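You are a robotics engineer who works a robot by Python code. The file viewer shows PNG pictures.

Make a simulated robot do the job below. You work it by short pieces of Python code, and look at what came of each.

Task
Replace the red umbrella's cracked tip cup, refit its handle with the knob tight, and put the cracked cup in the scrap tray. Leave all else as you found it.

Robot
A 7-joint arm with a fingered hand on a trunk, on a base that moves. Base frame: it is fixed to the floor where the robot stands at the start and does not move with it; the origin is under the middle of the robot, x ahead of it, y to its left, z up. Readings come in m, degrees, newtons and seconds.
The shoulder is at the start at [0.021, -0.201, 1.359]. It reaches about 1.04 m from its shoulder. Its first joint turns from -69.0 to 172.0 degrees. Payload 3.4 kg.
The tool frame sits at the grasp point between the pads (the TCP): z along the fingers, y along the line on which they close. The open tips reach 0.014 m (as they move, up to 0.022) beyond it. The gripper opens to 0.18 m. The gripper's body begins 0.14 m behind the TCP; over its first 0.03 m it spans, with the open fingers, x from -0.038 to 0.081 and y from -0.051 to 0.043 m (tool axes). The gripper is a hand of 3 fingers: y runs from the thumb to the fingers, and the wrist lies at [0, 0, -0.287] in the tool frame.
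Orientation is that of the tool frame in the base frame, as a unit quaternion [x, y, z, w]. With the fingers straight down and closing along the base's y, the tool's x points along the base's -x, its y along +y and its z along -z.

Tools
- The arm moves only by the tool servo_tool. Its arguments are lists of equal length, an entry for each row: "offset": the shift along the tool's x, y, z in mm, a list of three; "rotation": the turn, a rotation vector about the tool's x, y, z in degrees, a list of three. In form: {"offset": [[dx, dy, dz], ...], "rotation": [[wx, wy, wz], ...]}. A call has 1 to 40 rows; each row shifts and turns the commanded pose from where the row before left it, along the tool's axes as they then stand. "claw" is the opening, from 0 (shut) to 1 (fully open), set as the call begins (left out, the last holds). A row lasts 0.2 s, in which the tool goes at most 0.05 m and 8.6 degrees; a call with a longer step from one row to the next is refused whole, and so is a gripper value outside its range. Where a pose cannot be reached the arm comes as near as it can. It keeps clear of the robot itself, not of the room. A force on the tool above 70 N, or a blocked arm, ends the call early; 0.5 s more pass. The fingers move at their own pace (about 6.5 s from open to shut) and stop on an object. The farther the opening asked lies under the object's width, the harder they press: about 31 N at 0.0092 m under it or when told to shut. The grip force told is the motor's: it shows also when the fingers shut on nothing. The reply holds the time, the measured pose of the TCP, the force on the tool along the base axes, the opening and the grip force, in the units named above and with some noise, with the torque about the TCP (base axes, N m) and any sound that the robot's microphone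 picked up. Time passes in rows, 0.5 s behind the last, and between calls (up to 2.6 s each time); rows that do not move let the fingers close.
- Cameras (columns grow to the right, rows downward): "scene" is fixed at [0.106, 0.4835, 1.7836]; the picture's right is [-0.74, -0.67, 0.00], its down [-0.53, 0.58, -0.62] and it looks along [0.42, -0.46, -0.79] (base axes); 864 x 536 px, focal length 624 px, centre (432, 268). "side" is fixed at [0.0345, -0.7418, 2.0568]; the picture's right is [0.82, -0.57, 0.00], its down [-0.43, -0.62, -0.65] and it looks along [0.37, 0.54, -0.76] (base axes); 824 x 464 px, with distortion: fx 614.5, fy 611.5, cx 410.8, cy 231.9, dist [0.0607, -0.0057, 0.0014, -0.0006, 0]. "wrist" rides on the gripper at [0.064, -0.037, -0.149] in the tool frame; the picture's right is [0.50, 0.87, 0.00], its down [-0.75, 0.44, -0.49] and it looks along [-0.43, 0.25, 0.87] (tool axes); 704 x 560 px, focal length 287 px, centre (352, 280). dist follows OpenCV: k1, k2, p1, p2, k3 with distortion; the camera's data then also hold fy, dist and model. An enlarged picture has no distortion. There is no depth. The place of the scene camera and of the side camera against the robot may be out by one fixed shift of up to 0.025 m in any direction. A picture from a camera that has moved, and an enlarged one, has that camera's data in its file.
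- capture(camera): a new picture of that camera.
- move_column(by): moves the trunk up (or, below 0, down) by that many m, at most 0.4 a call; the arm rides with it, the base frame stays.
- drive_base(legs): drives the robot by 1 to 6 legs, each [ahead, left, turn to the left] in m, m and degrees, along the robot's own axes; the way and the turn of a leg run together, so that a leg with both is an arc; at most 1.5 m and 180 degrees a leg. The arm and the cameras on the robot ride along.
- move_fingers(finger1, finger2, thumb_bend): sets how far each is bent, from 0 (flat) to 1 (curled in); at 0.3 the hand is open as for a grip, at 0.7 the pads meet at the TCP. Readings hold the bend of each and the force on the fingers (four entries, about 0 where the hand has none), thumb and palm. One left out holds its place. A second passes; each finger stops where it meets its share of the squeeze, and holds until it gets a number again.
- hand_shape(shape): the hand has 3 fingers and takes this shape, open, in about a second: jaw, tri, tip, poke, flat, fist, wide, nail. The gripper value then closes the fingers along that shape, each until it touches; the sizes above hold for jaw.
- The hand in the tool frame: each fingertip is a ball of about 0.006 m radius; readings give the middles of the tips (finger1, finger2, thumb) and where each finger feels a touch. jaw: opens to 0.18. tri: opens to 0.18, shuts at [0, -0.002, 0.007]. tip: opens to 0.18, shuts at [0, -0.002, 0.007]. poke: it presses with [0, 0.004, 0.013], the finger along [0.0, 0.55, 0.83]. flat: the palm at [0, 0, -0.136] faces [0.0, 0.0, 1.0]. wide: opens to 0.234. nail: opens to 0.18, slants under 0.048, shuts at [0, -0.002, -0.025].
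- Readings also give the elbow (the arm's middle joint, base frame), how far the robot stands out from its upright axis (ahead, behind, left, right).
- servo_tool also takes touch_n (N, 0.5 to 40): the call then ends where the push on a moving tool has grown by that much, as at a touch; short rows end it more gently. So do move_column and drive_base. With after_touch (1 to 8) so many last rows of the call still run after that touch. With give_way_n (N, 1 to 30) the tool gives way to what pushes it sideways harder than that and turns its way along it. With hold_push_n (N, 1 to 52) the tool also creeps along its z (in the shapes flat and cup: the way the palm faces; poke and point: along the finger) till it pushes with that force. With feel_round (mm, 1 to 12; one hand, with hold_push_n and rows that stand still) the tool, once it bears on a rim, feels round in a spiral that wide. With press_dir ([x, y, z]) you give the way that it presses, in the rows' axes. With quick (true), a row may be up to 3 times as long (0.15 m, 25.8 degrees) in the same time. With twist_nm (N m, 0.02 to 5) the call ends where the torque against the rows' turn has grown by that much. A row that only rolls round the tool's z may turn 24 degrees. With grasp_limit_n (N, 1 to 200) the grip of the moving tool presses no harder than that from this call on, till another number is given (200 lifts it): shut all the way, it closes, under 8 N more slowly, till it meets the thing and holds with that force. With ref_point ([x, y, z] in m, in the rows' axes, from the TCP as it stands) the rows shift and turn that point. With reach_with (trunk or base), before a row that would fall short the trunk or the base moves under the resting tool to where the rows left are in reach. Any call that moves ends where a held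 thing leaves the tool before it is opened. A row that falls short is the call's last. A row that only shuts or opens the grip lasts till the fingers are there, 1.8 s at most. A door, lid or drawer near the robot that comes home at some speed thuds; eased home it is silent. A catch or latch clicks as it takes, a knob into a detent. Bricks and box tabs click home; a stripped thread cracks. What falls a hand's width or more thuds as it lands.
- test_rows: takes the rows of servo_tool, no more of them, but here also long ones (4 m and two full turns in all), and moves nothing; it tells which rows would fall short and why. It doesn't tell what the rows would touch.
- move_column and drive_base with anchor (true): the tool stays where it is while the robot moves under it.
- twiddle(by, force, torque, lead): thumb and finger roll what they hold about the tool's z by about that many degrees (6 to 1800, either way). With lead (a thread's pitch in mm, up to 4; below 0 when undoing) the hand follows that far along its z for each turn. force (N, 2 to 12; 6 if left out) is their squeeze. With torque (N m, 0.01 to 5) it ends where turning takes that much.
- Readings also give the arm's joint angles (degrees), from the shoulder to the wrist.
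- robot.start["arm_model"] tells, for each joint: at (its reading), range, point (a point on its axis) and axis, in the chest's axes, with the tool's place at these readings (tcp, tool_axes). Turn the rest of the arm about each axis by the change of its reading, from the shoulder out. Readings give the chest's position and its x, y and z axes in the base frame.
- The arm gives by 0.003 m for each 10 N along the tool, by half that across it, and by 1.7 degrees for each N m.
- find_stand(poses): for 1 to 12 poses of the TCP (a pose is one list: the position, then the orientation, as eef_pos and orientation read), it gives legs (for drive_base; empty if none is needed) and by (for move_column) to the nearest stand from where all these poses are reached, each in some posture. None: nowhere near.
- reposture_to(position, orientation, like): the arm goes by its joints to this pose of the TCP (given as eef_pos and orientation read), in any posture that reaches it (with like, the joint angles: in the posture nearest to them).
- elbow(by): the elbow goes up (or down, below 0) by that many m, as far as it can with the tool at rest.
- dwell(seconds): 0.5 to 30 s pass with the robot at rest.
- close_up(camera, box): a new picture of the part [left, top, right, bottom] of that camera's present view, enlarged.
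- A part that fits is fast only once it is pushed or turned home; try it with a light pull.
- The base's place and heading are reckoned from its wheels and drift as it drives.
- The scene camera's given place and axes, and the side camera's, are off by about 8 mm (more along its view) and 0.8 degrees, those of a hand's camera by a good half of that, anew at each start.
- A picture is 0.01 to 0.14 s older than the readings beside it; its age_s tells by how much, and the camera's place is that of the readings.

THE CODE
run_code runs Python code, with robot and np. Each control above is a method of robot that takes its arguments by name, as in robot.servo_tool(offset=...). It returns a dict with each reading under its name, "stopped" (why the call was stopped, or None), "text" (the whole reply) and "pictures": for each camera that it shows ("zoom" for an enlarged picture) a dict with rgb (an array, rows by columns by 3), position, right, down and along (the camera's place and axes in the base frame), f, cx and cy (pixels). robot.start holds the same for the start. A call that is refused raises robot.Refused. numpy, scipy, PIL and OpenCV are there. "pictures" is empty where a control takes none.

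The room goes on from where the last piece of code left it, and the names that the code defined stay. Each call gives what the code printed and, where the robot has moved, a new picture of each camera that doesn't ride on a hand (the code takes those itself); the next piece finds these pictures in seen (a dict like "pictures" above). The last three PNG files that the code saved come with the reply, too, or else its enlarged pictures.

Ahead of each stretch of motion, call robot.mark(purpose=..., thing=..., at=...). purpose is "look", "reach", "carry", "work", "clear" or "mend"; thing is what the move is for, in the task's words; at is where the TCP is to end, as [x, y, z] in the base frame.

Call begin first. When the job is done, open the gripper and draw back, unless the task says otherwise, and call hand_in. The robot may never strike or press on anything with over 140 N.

Request:
begin()

```text
The code runs in /workdir/runs/start0.
time: 0.0
eef_pos: [0.3256, -0.4321, 1.1287]
orientation: [0.001, 1.0, 0.001, 0.0]
force: [-0.5, -0.4, 0.3]
ft_torque: [0.01, -0.03, -0.03]
grip_width: 0.18
grasp_force: 0.1
shape: jaw
bend: [0.3, 0.3, 0.3]
finger forces: [0.0, 0.1, 0.0, 0.0, 0.1, 0.0]
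fingertips: [[0.0827, 0.0483, 0.0065], [-0.083, 0.0478, 0.007], [0.0003, -0.0962, 0.0076]]
joint angles: [72.6, 96.6, -64.1, 117.8, -84.6, 96.6, 111.9]
elbow: [0.0104, -0.5875, 1.3767]
trunk travel left (down, up): [-0.464, 0.078]
robot x, y, heading: [0.0006, -0.0004, -0.2]
stands out: [0.418, 0.256, 0.236, 0.664]
chest position: [0.0026, -0.0071, 1.359]
chest axes: [[1.0, 0.0, -0.0043], [0.0, 1.0, 0.0061], [0.0043, -0.0061, 1.0]]
at 0 s; pictures: scene, side
```

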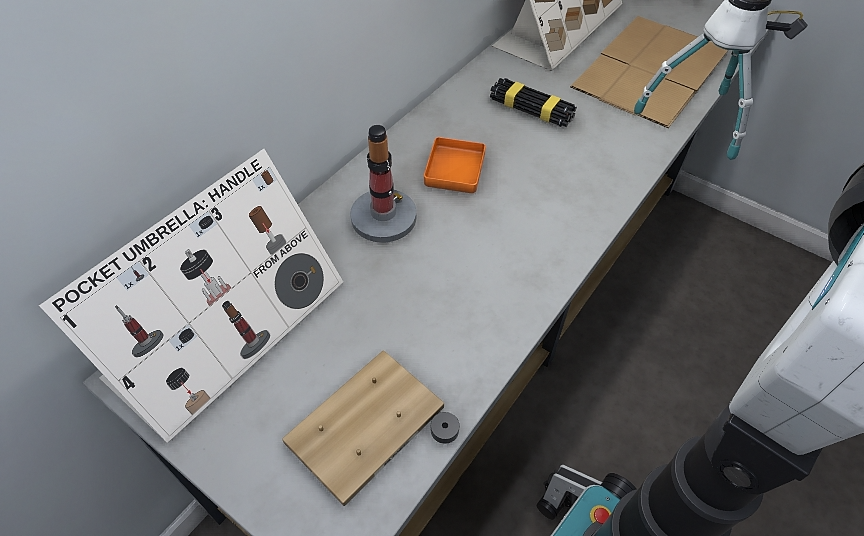

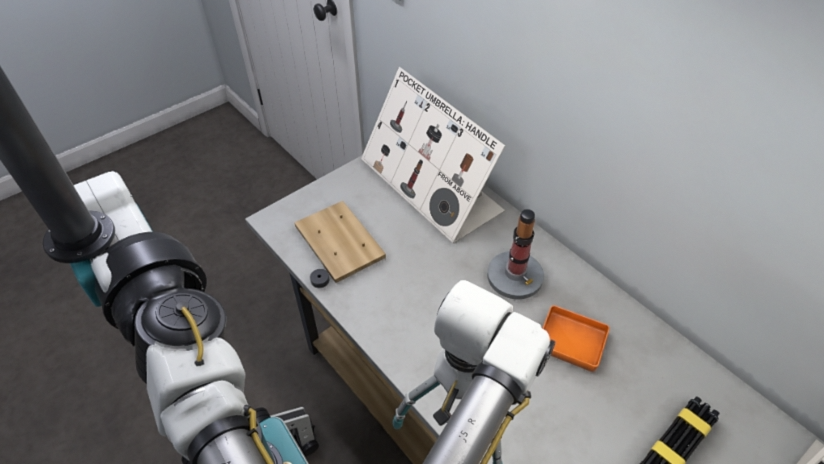

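```python
from PIL import Image
import cv2
print(robot.start.keys())
print(robot.start['arm_model'])
def save(p,n):
    Image.fromarray(p['rgb']).save(n)
r=robot.close_up(camera='scene',box=[30,140,350,450]); print(r['text']); save(r['pictures']['zoom'],'a.png')
r=robot.close_up(camera='scene',box=[320,115,450,250]); save(r['pictures']['zoom'],'b.png')
r=robot.close_up(camera='scene',box=[275,340,475,510]); save(r['pictures']['zoom'],'c.png')
print({k:v for k,v in r['pictures']['zoom'].items() if k!='rgb'})
```

```text
dict_keys(['stopped', 'text', 'time', 'eef_pos', 'orientation', 'force', 'ft_torque', 'grip_width', 'grasp_force', 'shape', 'bend', 'finger forces', 'fingertips', 'joint angles', 'elbow', 'trunk travel left (down, up)', 'robot x, y, heading', 'stands out', 'chest position', 'chest axes', 'pictures', 'arm_model'])
{'at': [72.6, 96.64, -64.09, 117.78, -84.58, 96.6, 111.87], 'range': [[-66.0, 170.0], [-23.0, 147.0], [-147.0, 147.0], [2.0, 144.0], [-164.0, 164.0], [-115.0, 115.0], [-172.0, 172.0]], 'point': [[0.0184, -0.1177, 0.0013], [0.0184, -0.1926, 0.0018], [0.0057, -0.3073, 0.0064], [0.0075, -0.5781, 0.0222], [0.1238, -0.5656, 0.0388], [0.3216, -0.4143, 0.0657], [0.3219, -0.4149, 0.0107]], 'axis': [[0.0, -1.0, 0.0061], [-0.2979, -0.0058, -0.9546], [-0.1104, -0.9931, 0.0405], [-0.1464, 0.0566, 0.9876], [0.9212, 0.3716, 0.1153], [-0.3727, 0.9279, -0.0127], [0.005, -0.0117, -0.9999]], 'slides': [False, False, False, False, False, False, False], 'tcp': [0.323, -0.4176, -0.2214], 'tool_axes': [[-1.0, -0.0003, -0.005], [-0.0002, 0.9999, -0.0117], [0.005, -0.0117, -0.9999]]}
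1.73 times; it has an f, cx and cy of its own
{'position': array([0.106 , 0.4835, 1.7836]), 'right': array([-0.7422, -0.6702,  0.    ]), 'down': array([-0.5261,  0.5827, -0.6194]), 'along': array([ 0.4151, -0.4597, -0.7851]), 'f': 1966.6, 'cx': 611.7, 'cy': -227.0, 'age_s': 0.082}
at 0 s; pictures: a.png, b.png, c.png
```

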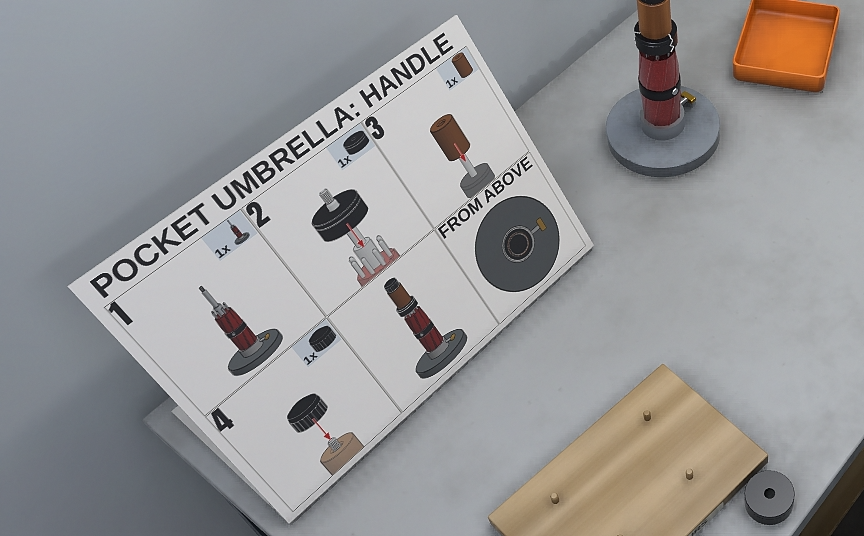

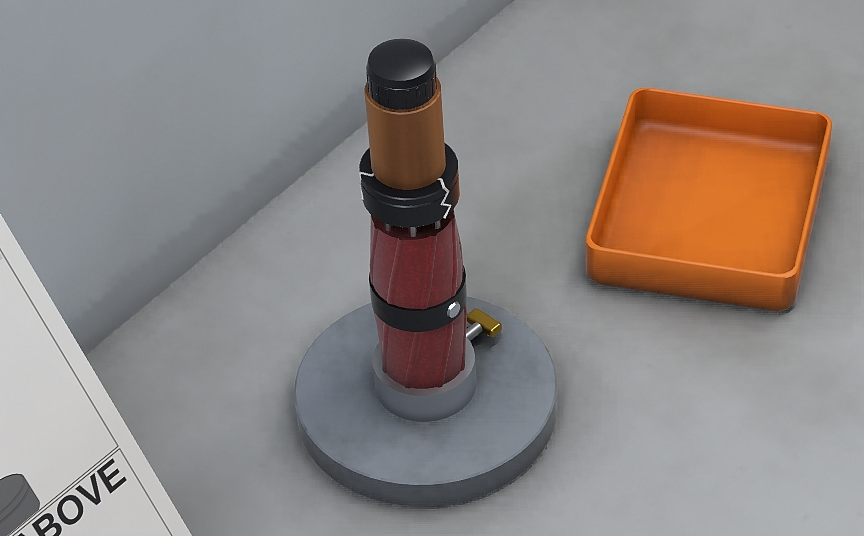

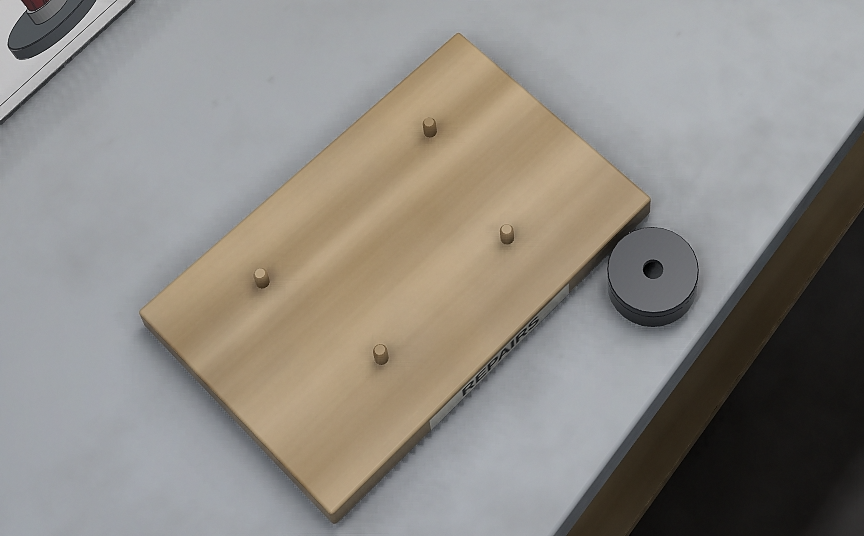

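```python
r=robot.close_up(camera='scene',box=[140,215,285,305]); save(r['pictures']['zoom'],'a.png')
r=robot.close_up(camera='scene',box=[200,165,345,255]); save(r['pictures']['zoom'],'b.png')
r=robot.close_up(camera='scene',box=[110,330,255,420]); save(r['pictures']['zoom'],'c.png')
```

```text
at 0 s; pictures: a.png, b.png, c.png
```

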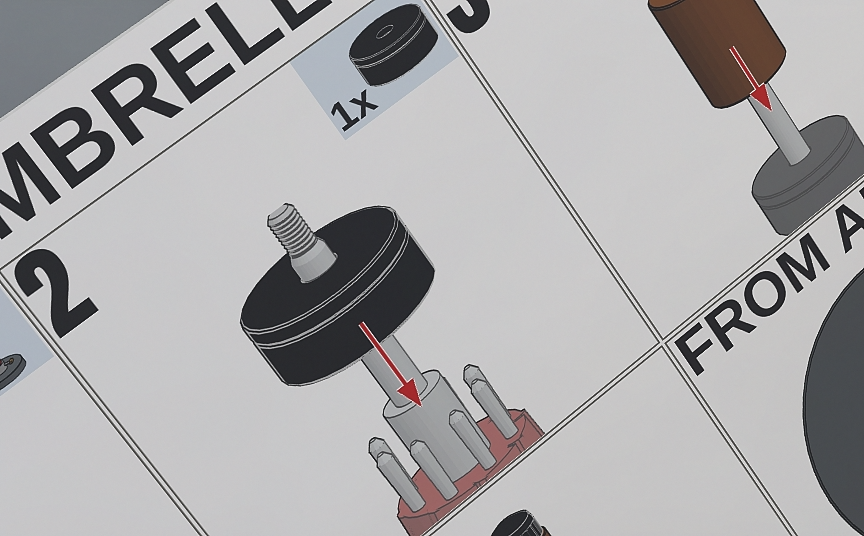

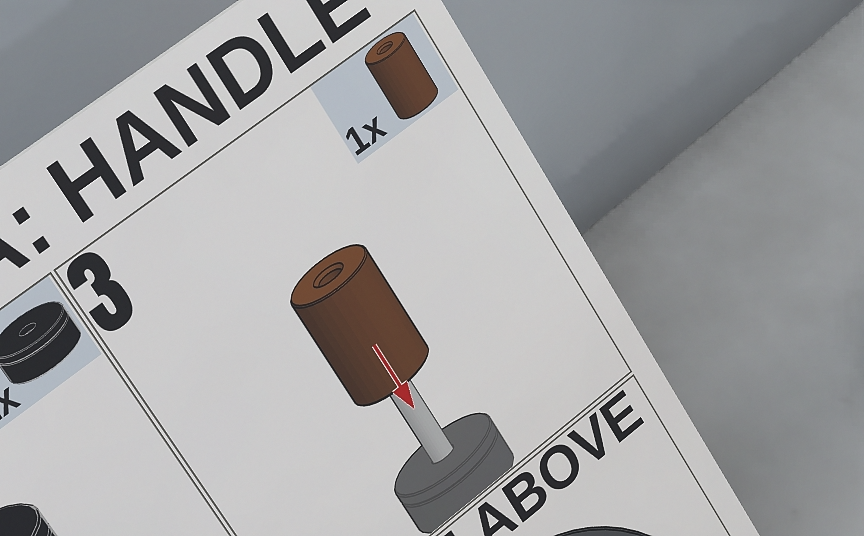

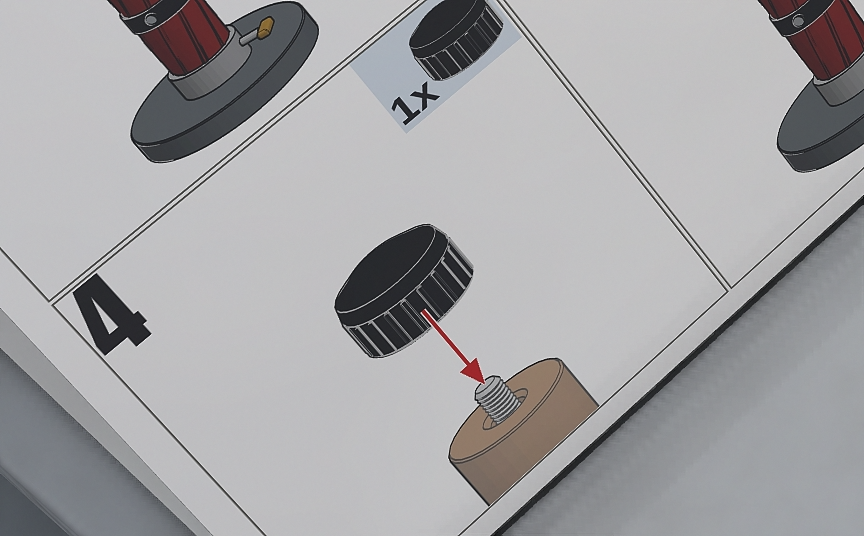

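```python
r=robot.close_up(camera='side',box=[440,200,610,305]); save(r['pictures']['zoom'],'a.png'); zs_u=r['pictures']['zoom']
r=robot.close_up(camera='side',box=[260,195,420,295]); save(r['pictures']['zoom'],'b.png'); zs_b=r['pictures']['zoom']
r=robot.capture(camera='wrist'); save(r['pictures']['wrist'],'c.png'); w0=r['pictures']['wrist']
for p in (zs_u,zs_b,w0): print({k:v for k,v in p.items() if k!='rgb'})
```

```text
{'position': array([ 0.0345, -0.7418,  2.0568]), 'right': array([ 0.8229, -0.5682,  0.    ]), 'down': array([-0.4314, -0.6248, -0.6508]), 'along': array([ 0.3698,  0.5356, -0.7592]), 'f': 2681.4, 'cx': -83.8, 'cy': 139.8, 'age_s': 0.075}
{'position': array([ 0.0345, -0.7418,  2.0568]), 'right': array([ 0.8229, -0.5682,  0.    ]), 'down': array([-0.4314, -0.6248, -0.6508]), 'along': array([ 0.3698,  0.5356, -0.7592]), 'f': 2815.1, 'cx': 734.7, 'cy': 169.7, 'age_s': 0.075}
{'position': array([ 0.2615, -0.4681,  1.2785]), 'right': array([-0.4995,  0.8664,  0.0011]), 'down': array([0.7553, 0.4348, 0.4902]), 'along': array([ 0.4242,  0.2457, -0.8716]), 'f': 287.2, 'cx': 352.0, 'cy': 280.0, 'age_s': 0.081}
at 0 s; pictures: a.png, b.png, c.png
```

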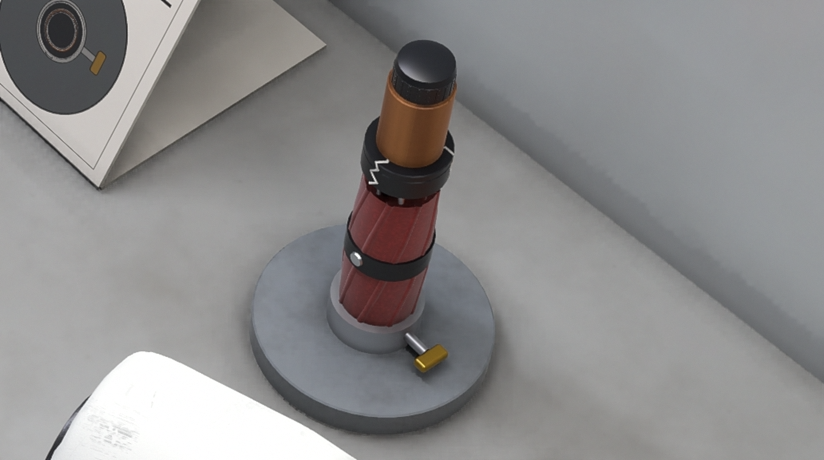

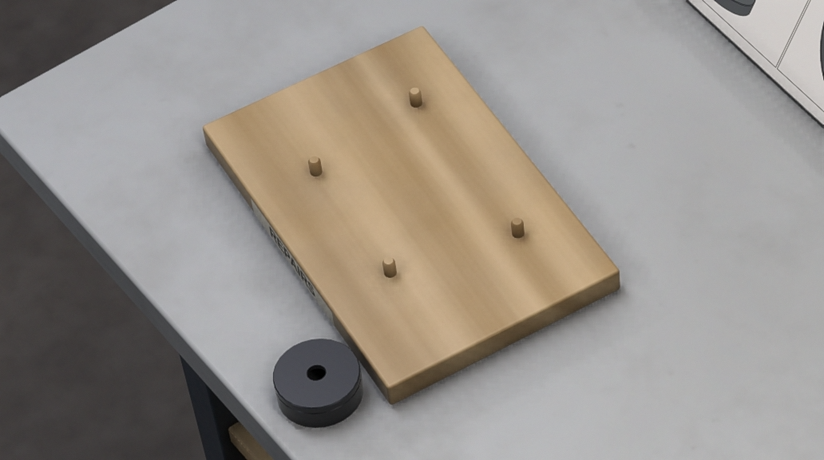

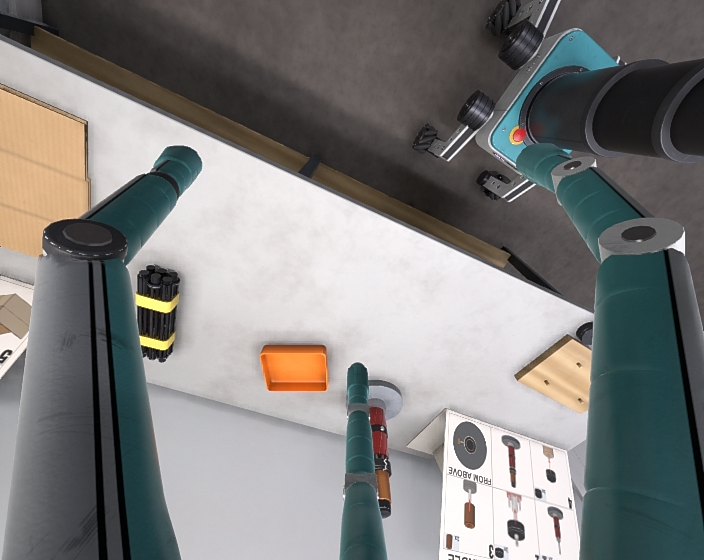

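```python
def ray(p,u,v):
    d=np.array(p['along'])+np.array(p['right'])*(u-p['cx'])/p['f']+np.array(p['down'])*(v-p['cy'])/p.get('fy',p['f'])
    return np.array(p['position'],float),d/np.linalg.norm(d)
def tri(*obs):
    A=np.zeros((3,3));b=np.zeros(3);rs=[]
    for p,u,v in obs:
        o,d=ray(p,u,v);M=np.eye(3)-np.outer(d,d);A+=M;b+=M@o;rs.append((o,M))
    x=np.linalg.solve(A,b)
    return x,[float(np.linalg.norm(M@(x-o))) for o,M in rs]
def proj(p,x):
    d=np.array(x)-p['position'];z=d@p['along']
    return np.array([p['cx']+p['f']*(d@p['right'])/z,p['cy']+p.get('fy',p['f'])*(d@p['down'])/z])
def onz(p,u,v,z):
    o,d=ray(p,u,v);return o+d*(z-o[2])/d[2]
def zoom(cam,box,name=None):
    p=robot.close_up(camera=cam,box=[int(b) for b in box])['pictures']['zoom']
    if name: save(p,name)
    return p
np.set_printoptions(precision=4,suppress=True)
zc_u=zoom('scene',[320,115,450,250]); zc_b=zoom('scene',[275,340,475,510])
for n,a,b in [('peg far R',(429,121),(517,221)),('peg near R',(506,228),(389,261)),('peg near L',(380,348),(314,160)),('peg far L',(261,272),(415,91)),
 ('cup hole',(653,269),(316,372)),('corner nearR',(650,199),(391,388)),('corner farR',(459,33),(619,270)),('corner farL',(140,313),(421,26)),('corner nearL',(335,514),(204,128))]:
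    print(n,*tri((zc_b,*a),(zs_b,*b)))
for n,a,b in [('knob top',(401,61),(425,61)),('snap',(453,310),(356,259)),('thumb screw',(485,321),(431,357))]:
    print(n,*tri((zc_u,*a),(zs_u,*b)))
A1=zoom('scene',[308,112,452,201],'a.png'); A2=zoom('side',[455,200,592,277],'b.png'); A3=zoom('wrist',[320,430,437,523],'c.png')
for p in (A1,A2,A3): print({k:v for k,v in p.items() if k!='rgb'})
```

```text
peg far R [0.5182 0.1685 0.8243] [0.006414168896790222, 0.0064141688967903655]
peg near R [0.444  0.1851 0.823 ] [0.006395131666185385, 0.006395131666185463]
peg near L [0.4458 0.2747 0.8234] [0.006364271642485929, 0.006364271642485777]
peg far L [0.5208 0.2879 0.8241] [0.006129905120674022, 0.006129905120673961]
cup hole [0.3747 0.1471 0.8131] [0.0061010802807074565, 0.006101080280707449]
corner nearR [0.4038 0.1168 0.8095] [0.005702685278071489, 0.005702685278071576]
corner farR [0.551  0.1138 0.8124] [0.00605488893800151, 0.006054888938001311]
corner farL [0.5556 0.3422 0.8121] [0.006076048747566763, 0.006076048747566643]
corner nearL [0.4077 0.3442 0.8099] [0.005230893370626997, 0.0052308933706267935]
knob top [ 0.7846 -0.1238  1.0367] [0.0062452410538432635, 0.006245241053843451]
snap [ 0.762  -0.1248  0.889 ] [0.006861887081557501, 0.006861887081557777]
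thumb screw [ 0.7877 -0.1712  0.8293] [0.006936255237339026, 0.00693625523733895]
{'position': array([0.106 , 0.4835, 1.7836]), 'right': array([-0.7422, -0.6702,  0.    ]), 'down': array([-0.5261,  0.5827, -0.6194]), 'along': array([ 0.4151, -0.4597, -0.7851]), 'f': 3742.3, 'cx': 744.0, 'cy': 937.0, 'age_s': 0.082}
{'position': array([ 0.0345, -0.7418,  2.0568]), 'right': array([ 0.8229, -0.5682,  0.    ]), 'down': array([-0.4314, -0.6248, -0.6508]), 'along': array([ 0.3698,  0.5356, -0.7592]), 'f': 3652.6, 'cx': -255.4, 'cy': 190.5, 'age_s': 0.075}
{'position': array([ 0.2615, -0.4681,  1.2785]), 'right': array([-0.4995,  0.8664,  0.0011]), 'down': array([0.7553, 0.4348, 0.4902]), 'along': array([ 0.4242,  0.2457, -0.8716]), 'f': 1727.9, 'cx': 192.5, 'cy': -902.4, 'age_s': 0.081}
at 0 s; pictures: a.png, b.png, c.png
```

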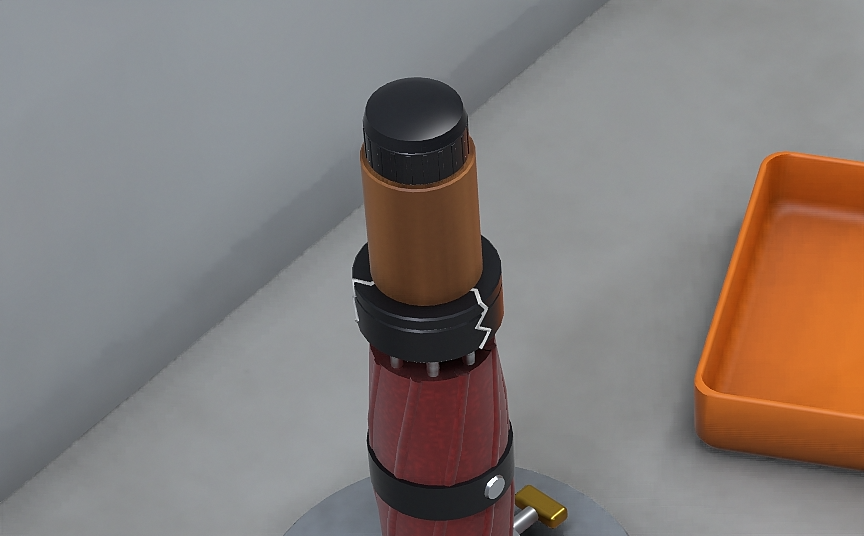

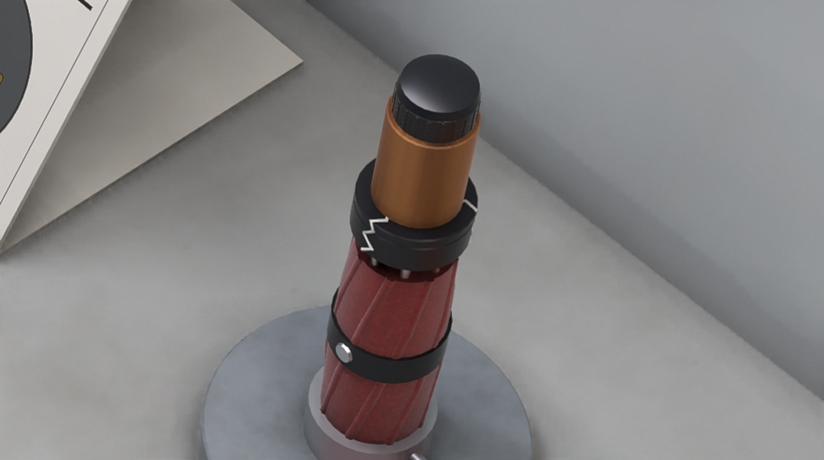

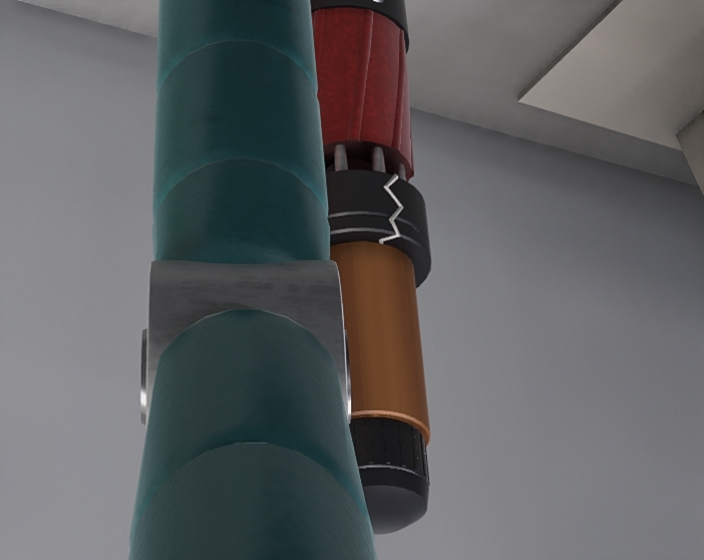

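```python
from scipy.spatial.transform import Rotation as Rot
def Rdown(yaw):
    return Rot.from_euler('z',yaw,degrees=True)*Rot.from_quat([0,1,0,0])
def pose(p,yaw): return list(map(float,p))+list(map(float,Rdown(yaw).as_quat()))
print(robot.find_stand(poses=[pose([0.785,-0.124,1.03],0)])['text'])
print(robot.find_stand(poses=[pose([0.785,-0.124,1.13],30),pose([0.785,-0.124,0.96],30),pose([0.375,0.147,0.81],30),pose([0.76,-0.33,0.81],30)])['text'])
F1=zoom('scene',[615,75,759,164],'a.png'); F2=zoom('side',[380,387,517,464],'b.png'); F3=zoom('scene',[375,385,519,474],'c.png')
s=robot.start
R0=Rot.from_quat(s['orientation'])
for t in s['fingertips']:
    x=np.array(s['eef_pos'])+R0.apply(t); print(x,proj(F1,x),proj(F2,x),proj(w0,x))
for uv in [(415,140),(482,185),(475,110),(480,140)]: print(onz(w0,*uv,0.05))
print('table edge',onz(w0,0,38,0.795),onz(w0,590,312,0.795))
```

```text
legs: [[0.15, 0.075, 0.0]]
by: 0.0
legs: [[0.15, -0.075, 0.0], [0.0, 0.0, 15.0]]
by: 0.0
[ 0.243  -0.3836  1.1223] [742.932 514.975] [ 64.1201 181.8511] [510.5049 176.3079]
[ 0.4087 -0.3845  1.1218] [181.5605 244.839 ] [ 560.1385 -136.3533] [350.399  372.5133]
[ 0.3251 -0.5283  1.1209] [694.2313 135.5296] [654.8114 459.654 ] [190.5168 173.6546]
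[ 0.2022 -0.2205  0.05  ]
[0.2    0.1193 0.05  ]
[ 0.011  -0.0879  0.05  ]
[ 0.0771 -0.0034  0.05  ]
table edge [ 0.4119 -0.9127  0.795 ] [0.3174 0.1316 0.795 ]
at 0 s; pictures: scene, side, a.png, b.png, c.png
```

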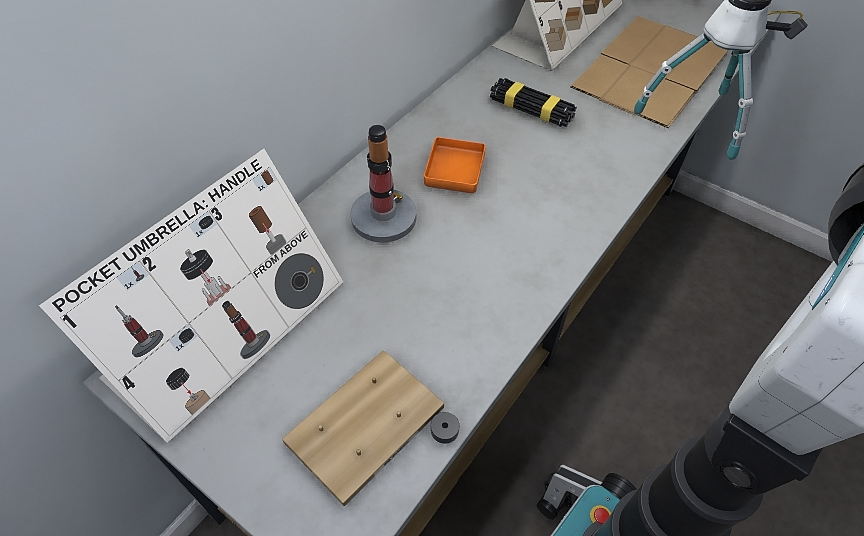

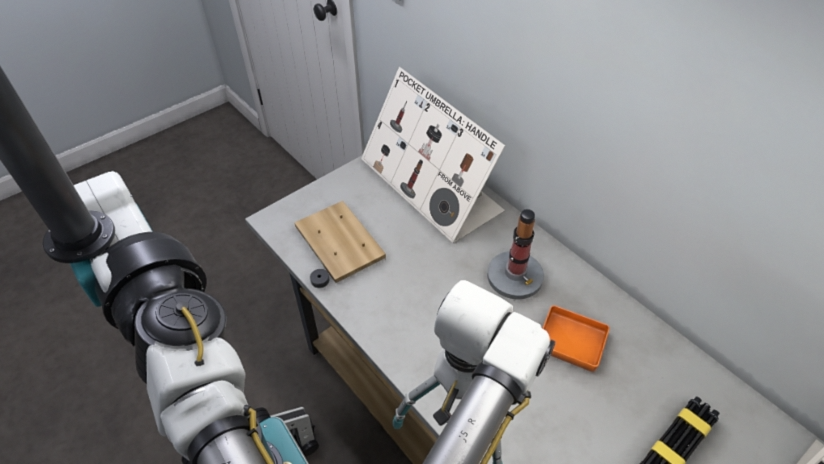

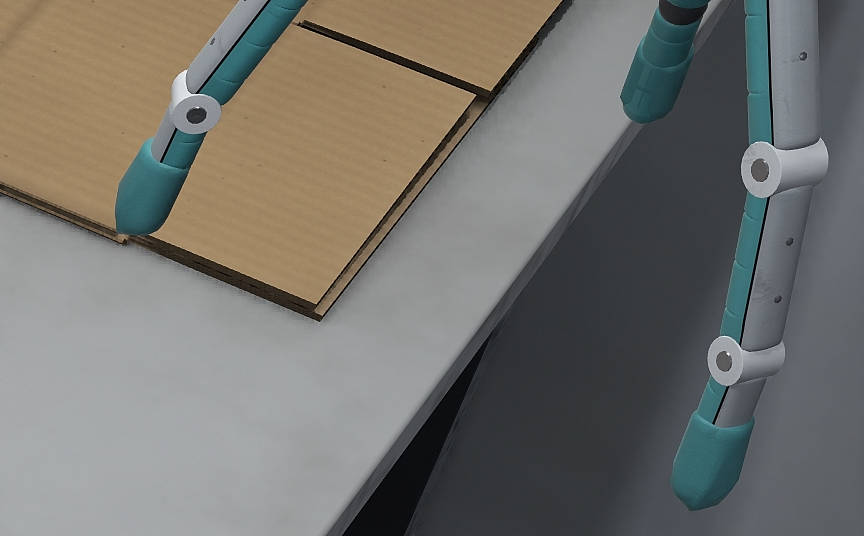

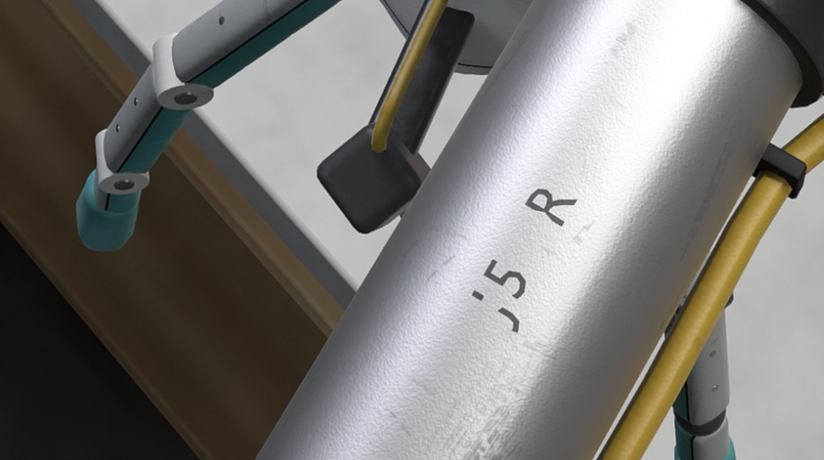

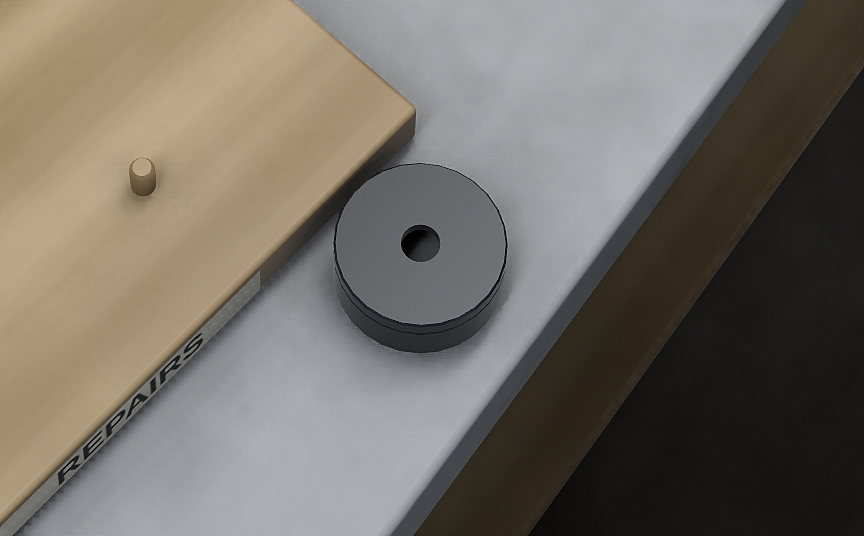

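```python
G1=zoom('scene',[390,270,720,536],'a.png'); G2=zoom('side',[220,250,480,464],'b.png'); G3=zoom('wrist',[260,60,580,320],'c.png')
```

```text
at 0 s; pictures: a.png, b.png, c.png
```

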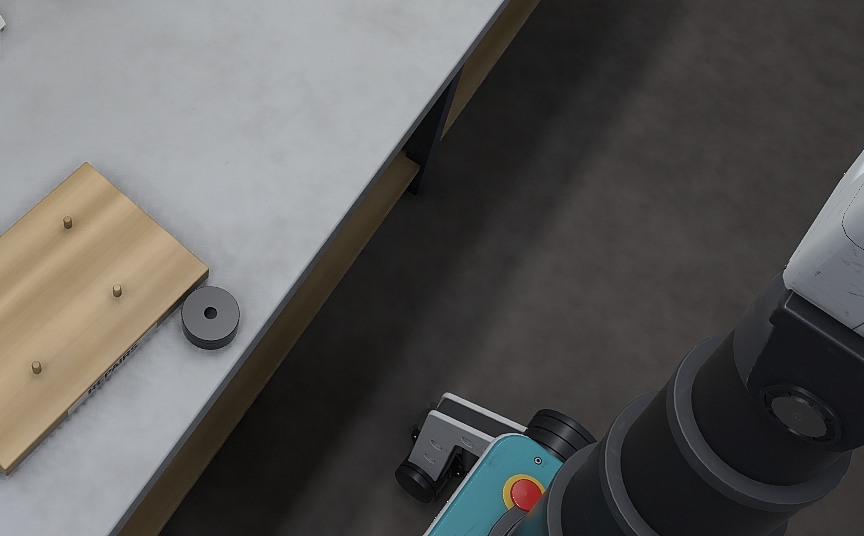

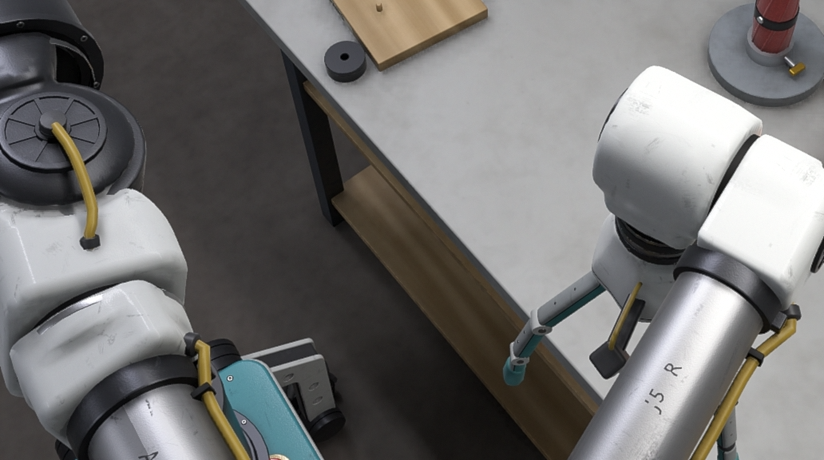

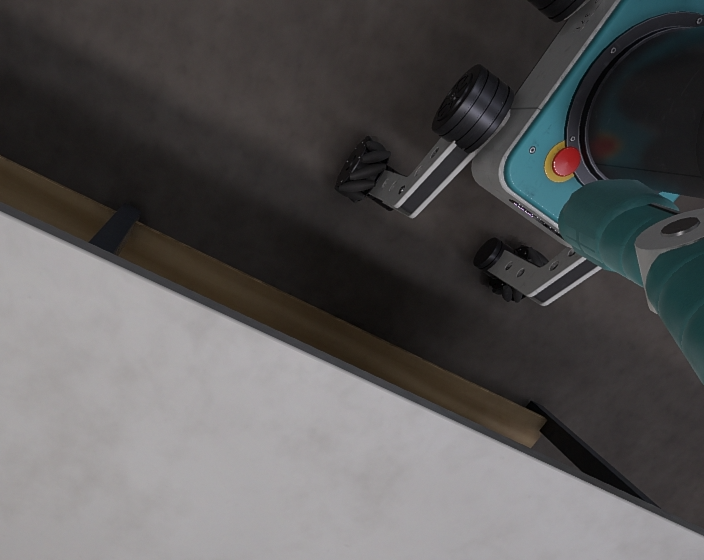

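```python
H1=zoom('wrist',[240,320,420,460],'a.png'); H2=zoom('wrist',[490,310,620,420],'b.png'); H3=zoom('side',[500,290,640,385],'c.png')
```

```text
at 0 s; pictures: a.png, b.png, c.png
```

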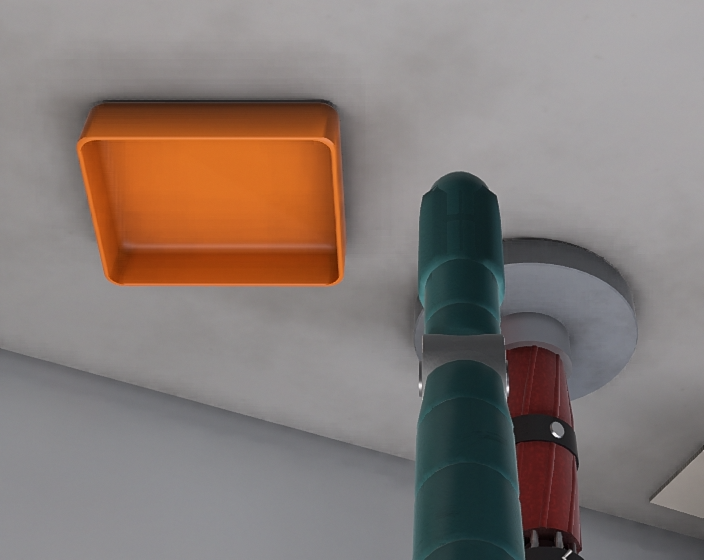

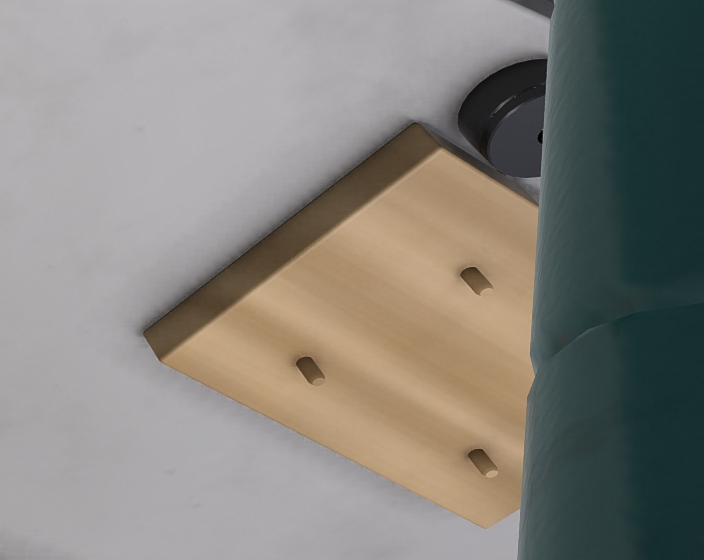

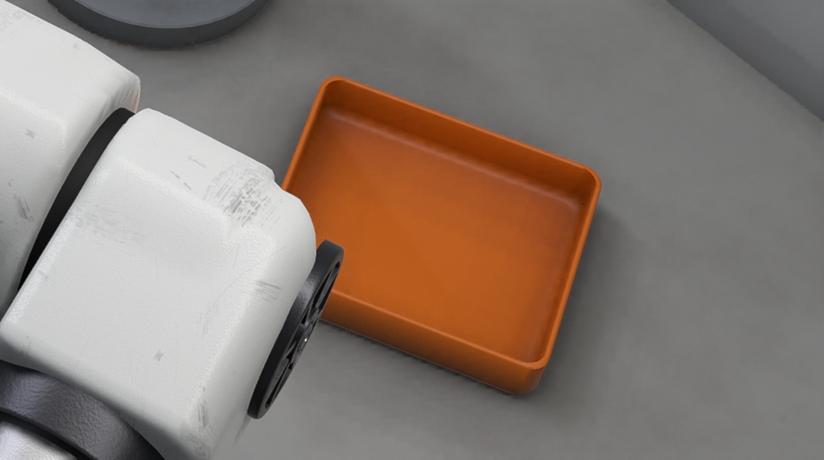

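```python
from scipy.optimize import least_squares
def camtype(p):
    q=np.array(p['position'])
    if np.linalg.norm(q-[0.106,0.4835,1.7836])<0.05: return 0
    if np.linalg.norm(q-[0.0345,-0.7418,2.0568])<0.05: return 1
    return 2
def corr(p,C):
    c=C[camtype(p)]
    M=np.array([p['right'],p['down'],p['along']]).T
    M2=M@Rot.from_rotvec(c[3:]).as_matrix()
    q=dict(p);q['position']=np.array(p['position'])+M@c[:3];q['right'],q['down'],q['along']=M2.T
    return q
pts={
'pegFR':[(zc_b,429,121),(zs_b,517,221),(H2,319,381)],
'pegNR':[(zc_b,506,228),(zs_b,389,261),(H2,487,292)],
'pegNL':[(zc_b,380,348),(zs_b,314,160)],
'pegFL':[(zc_b,261,272),(zs_b,415,91),(H2,492,473)],
'cup':[(zc_b,653,269),(zs_b,316,372)],
'cNR':[(zc_b,650,199),(zs_b,391,388),(H2,441,147)],
'cFR':[(zc_b,459,33),(zs_b,619,270),(H2,161,361)],
'cFL':[(zc_b,140,313),(zs_b,421,26),(H2,486,528)],
'cNL':[(zc_b,335,514),(zs_b,204,128)],
'snap':[(zc_u,453,310),(zs_u,356,259),(H1,557,429)],
'knob':[(A1,414,108),(A2,438,82)],
'tA':[(zc_u,637,90),(H3,598,174),(H1,108,284)],
'tB':[(zc_u,830,117),(H3,541,367),(H1,80,140)],
'tC':[(zc_u,795,277),(H1,336,141)],
'tD':[(zc_u,587,243),(H3,330,78),(H1,342,284)],
'card':[(zs_u,326,46),(H1,650,501)],
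'crack':[(A1,482,348),(A2,362,250),(A3,397,176)],
}
tips=[np.array(s['eef_pos'])+R0.apply(t) for t in s['fingertips']]
known=[(tips[0],F1,699,485),(tips[1],F1,137,213),(tips[2],F1,645,100),(tips[0],F2,103,228)]
names=list(pts)
def res(v):
    C=v[:18].reshape(3,6);X=dict(zip(names,v[18:].reshape(-1,3)));r=[]
    for n in names:
        for p,u,w in pts[n]:
            r+=list((proj(corr(p,C),X[n])-[u,w])/2)
    for x,p,u,w in known: r+=list((proj(corr(p,C),x)-[u,w])/8)
    for i,(a,b) in enumerate([(0.012,0.6),(0.012,0.6),(0.003,0.35)]):
        r+=list(C[i,:3]/a)+list(np.degrees(C[i,3:])/b)
    for g in (['pegFR','pegNR','pegNL','pegFL'],['cNR','cFR','cFL','cNL'],['tA','tB','tC','tD']):
        z=np.array([X[n][2] for n in g]); r+=list((z-z.mean())/0.0007)
    return np.array(r)
v0=np.concatenate([np.zeros(18)]+[tri(*pts[n])[0] for n in names])
sol=least_squares(res,v0);C=sol.x[:18].reshape(3,6);X=dict(zip(names,sol.x[18:].reshape(-1,3)))
print(sol.cost,C[:,:3],np.degrees(C[:,3:]))
for n in names: print(n,X[n])
print('centre leg foot',onz(corr(G1,C),417,194,0),onz(corr(G3,C),130,205,0))
print('left leg foot',onz(corr(G2,C),331,226,0),onz(corr(G3,C),533,400,0))
print('shelf',tri((corr(G1,C),419,166),(corr(G3,C),139,221)))
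for uv in [(105,536),(500,0)]: print('edge',onz(corr(G1,C),*uv,0.79))
print('wheel',onz(corr(G3,C),335,185,0.04),onz(corr(G3,C),345,200,0.04),tri((corr(G1,C),410,478),(corr(G2,C),330,425)))
```

```text
15.086335595856534 [[ 0.0036  0.0047 -0.0036]
 [-0.0075 -0.0117  0.0055]
 [-0.0027  0.0043  0.0052]] [[-0.2638  0.3957  0.0607]
 [-0.1037 -0.1504  0.2994]
 [-0.6212 -0.1359 -0.022 ]]
pegFR [0.5033 0.1733 0.8375]
pegNR [0.4299 0.1903 0.8375]
pegNL [0.4322 0.2787 0.8376]
pegFL [0.5064 0.2911 0.8375]
cup [0.3616 0.1531 0.8277]
cNR [0.3893 0.1234 0.8253]
cFR [0.5356 0.1193 0.8253]
cFL [0.5414 0.3445 0.8252]
cNL [0.3944 0.3473 0.8253]
snap [ 0.7441 -0.118   0.8989]
knob [ 0.7676 -0.1174  1.0455]
tA [ 0.835  -0.3608  0.8375]
tB [ 0.7373 -0.4172  0.8373]
tC [ 0.6686 -0.3005  0.8379]
tD [ 0.7687 -0.2456  0.8375]
card [0.8956 0.0698 0.8089]
crack [ 0.7441 -0.1168  0.9628]
centre leg foot [ 0.4754 -0.5087 -0.    ] [ 0.4665 -0.5208  0.    ]
left leg foot [0.3813 0.4364 0.    ] [0.3783 0.4359 0.    ]
shelf (array([ 0.4718, -0.4902,  0.1083]), [0.006543412210523021, 0.0065434122105230575])
edge [0.3145 0.3269 0.79  ]
edge [ 0.3746 -0.3046  0.79  ]
wheel [ 0.2443 -0.2111  0.04  ] [ 0.2556 -0.1804  0.04  ] (array([ 0.19  , -0.0155,  0.3454]), [0.009724673541806566, 0.009724673541806563])
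at 0 s; pictures: none, as the robot has not moved
```

```python
def rows_between(p0,R0_,p1,R1_):
    return list(map(float,R0_.inv().apply(np.array(p1)-p0)*1000)), list(map(float,(R0_.inv()*R1_).as_rotvec(degrees=True)))
def test_path(way,shift=(0,0,0),st=None):
    st=st or s
    p=np.array(st['eef_pos']);R=Rot.from_quat(st['orientation']);O=[];W=[]
    for q,y in way:
        q=np.array(q)-shift;R1=Rdown(y);o,w=rows_between(p,R,q,R1);O.append(o);W.append(w);p,R=q,R1
    return robot.test_rows(offset=O,rotation=W)
U=np.array([0.768,-0.117])
way=[([*U,1.13],0),([*U,1.03],0),([*U,1.03],120),([*U,1.03],240),([*U,1.03],120),([*U,0.97],30),([*U,1.10],30),([0.752,-0.33,1.05],30),([0.752,-0.33,0.82],30),([0.70,-0.30,0.95],30),([0.36,0.153,0.92],30),([0.36,0.153,0.815],30),([0.36,0.153,0.95],30),([*U,1.10],30)]
for sh in [(0.06,0,0),(0.10,0,0),(0.10,0.05,0),(0.10,0.10,0),(0.11,-0.05,0)]:
    print(sh,test_path(way,np.array(sh))['text'])
```

```text
(0.06, 0, 0) every row is in reach
fingertips at the last pose, as now bent (base frame): [[0.611, -0.114, 1.094], [0.754, -0.031, 1.094], [0.755, -0.197, 1.095]]
(0.1, 0, 0) every row is in reach
fingertips at the last pose, as now bent (base frame): [[0.571, -0.115, 1.094], [0.714, -0.031, 1.094], [0.715, -0.198, 1.095]]
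(0.1, 0.05, 0) every row is in reach
fingertips at the last pose, as now bent (base frame): [[0.571, -0.165, 1.094], [0.714, -0.081, 1.094], [0.715, -0.248, 1.095]]
(0.1, 0.1, 0) every row is in reach
fingertips at the last pose, as now bent (base frame): [[0.571, -0.215, 1.095], [0.714, -0.131, 1.094], [0.715, -0.298, 1.095]]
(0.11, -0.05, 0) every row is in reach
fingertips at the last pose, as now bent (base frame): [[0.561, -0.065, 1.094], [0.704, 0.019, 1.094], [0.705, -0.148, 1.094]]
at 0 s; pictures: scene, side
```

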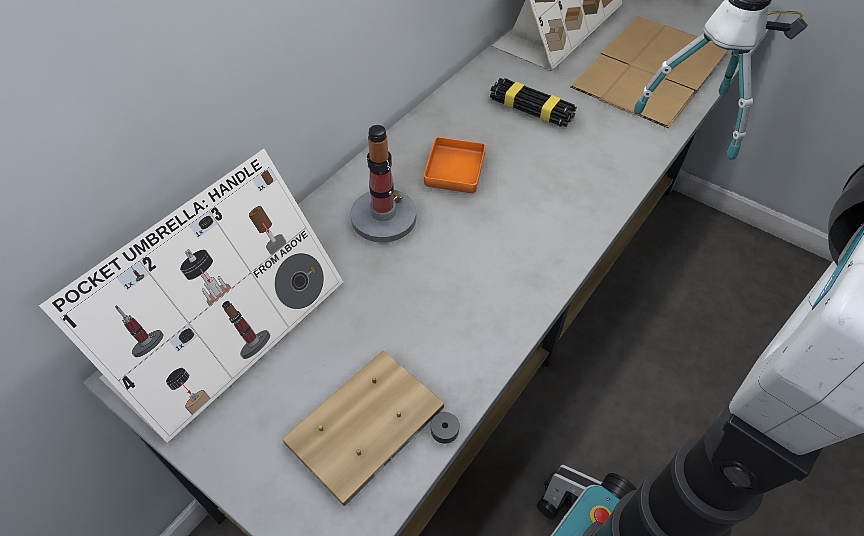

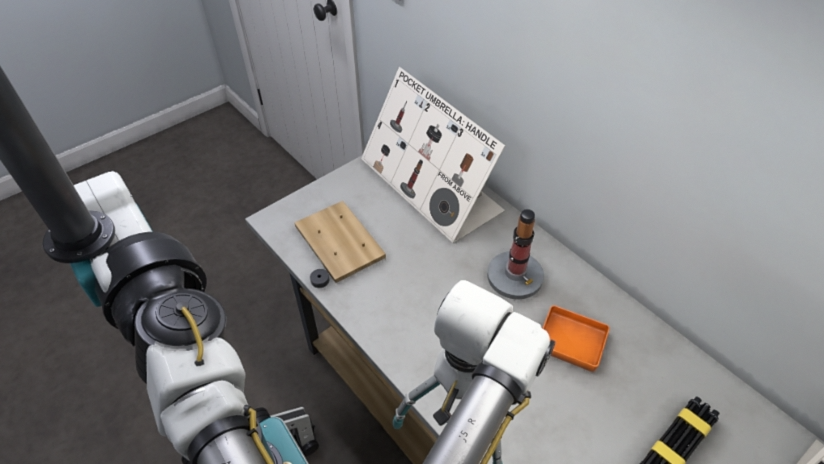

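```python
from scipy.interpolate import splprep, splev
last=None
def show(r):
    R=Rot.from_quat(r['orientation']); z=R.apply([0,0,1]); y=R.apply([0,1,0])
    print('t',r['time'],'pos',r['eef_pos'],'yaw %.1f'%np.degrees(np.arctan2(-y[0],y[1])),'tilt',np.round(np.degrees(z[:2]),2),'F',r['force'],'T',r['ft_torque'],'w',r['grip_width'],'g',r['grasp_force'],'ff',r['finger forces'],'j7',r['joint angles'][6],'STOP',r['stopped'])
def servo(**k):
    global last
    for n in ('offset','rotation'): k[n]=[[float(a) for a in row] for row in k[n]]
    last=robot.servo_tool(**k); show(last)
    keys=('time','eef_pos','orientation','force','ft_torque','grip_width','grasp_force','shape','bend','finger forces','fingertips','joint angles','elbow','trunk travel','robot x','stands out','chest')
    ex=[l for l in last['text'].split('\n') if not l.startswith(keys)]
    if ex: print('   >>',' | '.join(ex))
    return last
def yaw_of(r):
    y=Rot.from_quat(r['orientation']).apply([0,1,0]); return np.degrees(np.arctan2(-y[0],y[1]))
def path_rows(way,dyaw=0.0,v=0.2,rad=0.04,nmin=2,level=True,st=None,tilt=None):
    """flowing path through base-frame waypoints with rounded corners; dyaw about the vertical"""
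    st=st or last
    P=[np.array(st['eef_pos'],float)]+[np.array(w,float) for w in way]
    pl=[P[0]]
    for i in range(1,len(P)-1):
        a,b,c=P[i-1],P[i],P[i+1]; la,lc=np.linalg.norm(a-b),np.linalg.norm(c-b)
        ra=min(rad,la*(0.5 if i>1 else 0.9)); rc=min(rad,lc*(0.5 if i<len(P)-2 else 0.9))
        A=b+(a-b)/la*ra; Cc=b+(c-b)/lc*rc
        for t in np.linspace(0,1,12): pl.append((1-t)**2*A+2*t*(1-t)*b+t*t*Cc)
    pl.append(P[-1]); pl=np.array(pl)
    S=np.r_[0,np.cumsum(np.linalg.norm(np.diff(pl,axis=0),axis=1))]
    n=int(max(nmin,np.ceil(1.5*S[-1]/(v*0.2)),np.ceil(1.5*abs(dyaw)/8.2)))
    n=min(n,40)
    t=np.linspace(0,1,n+1); e=3*t**2-2*t**3
    Q=np.array([np.interp(e*S[-1],S,pl[:,k]) for k in range(3)]).T
    Rs=Rot.from_quat(st['orientation']); y0=yaw_of(st)
    err=(Rs*Rdown(y0).inv()).as_rotvec()
    goal=np.zeros(3) if tilt is None else np.radians(tilt)
    RR=[Rot.from_rotvec(err*(1-x)+goal*x if level else err)*Rdown(y0+dyaw*x) for x in e]
    O=[RR[i].inv().apply(Q[i+1]-Q[i])*1000 for i in range(n)]
    W=[(RR[i].inv()*RR[i+1]).as_rotvec(degrees=True) for i in range(n)]
    return O,W
def go(way,dyaw=0.0,v=0.2,rad=0.04,nmin=2,level=True,still=0,tilt=None,**k):
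    O,W=path_rows(way,dyaw,v,rad,nmin,level,tilt=tilt)
    O+= [[0,0,0]]*still; W+=[[0,0,0]]*still
    return servo(offset=O,rotation=W,**k)
robot.mark(purpose='reach',thing='knob',at=[0.768,-0.117,1.10])
last=robot.drive_base(legs=[[0.09,0,0]]); print(last['text'])
```

```text
time: 1.6
eef_pos: [0.4145, -0.4328, 1.1285]
orientation: [0.001, 1.0, 0.002, -0.001]
force: [-0.2, 0.3, -0.6]
ft_torque: [0.02, -0.02, 0.0]
grip_width: 0.18
grasp_force: 0.0
shape: jaw
bend: [0.3, 0.3, 0.3]
finger forces: [0.1, 0.0, 0.0, 0.0, 0.0, 0.0]
fingertips: [[0.0827, 0.0483, 0.0065], [-0.083, 0.0478, 0.007], [0.0003, -0.0962, 0.0076]]
joint angles: [72.6, 96.7, -64.1, 117.8, -84.5, 96.5, 111.8]
elbow: [0.1002, -0.5843, 1.377]
trunk travel left (down, up): [-0.464, 0.078]
robot x, y, heading: [0.0906, -0.0002, 0.3]
stands out: [0.418, 0.266, 0.236, 0.664]
chest position: [0.0923, -0.0078, 1.3582]
chest axes: [[1.0, -0.0017, -0.0041], [0.0017, 1.0, 0.0061], [0.0041, -0.0061, 1.0]]
at 2 s; pictures: scene, side
```

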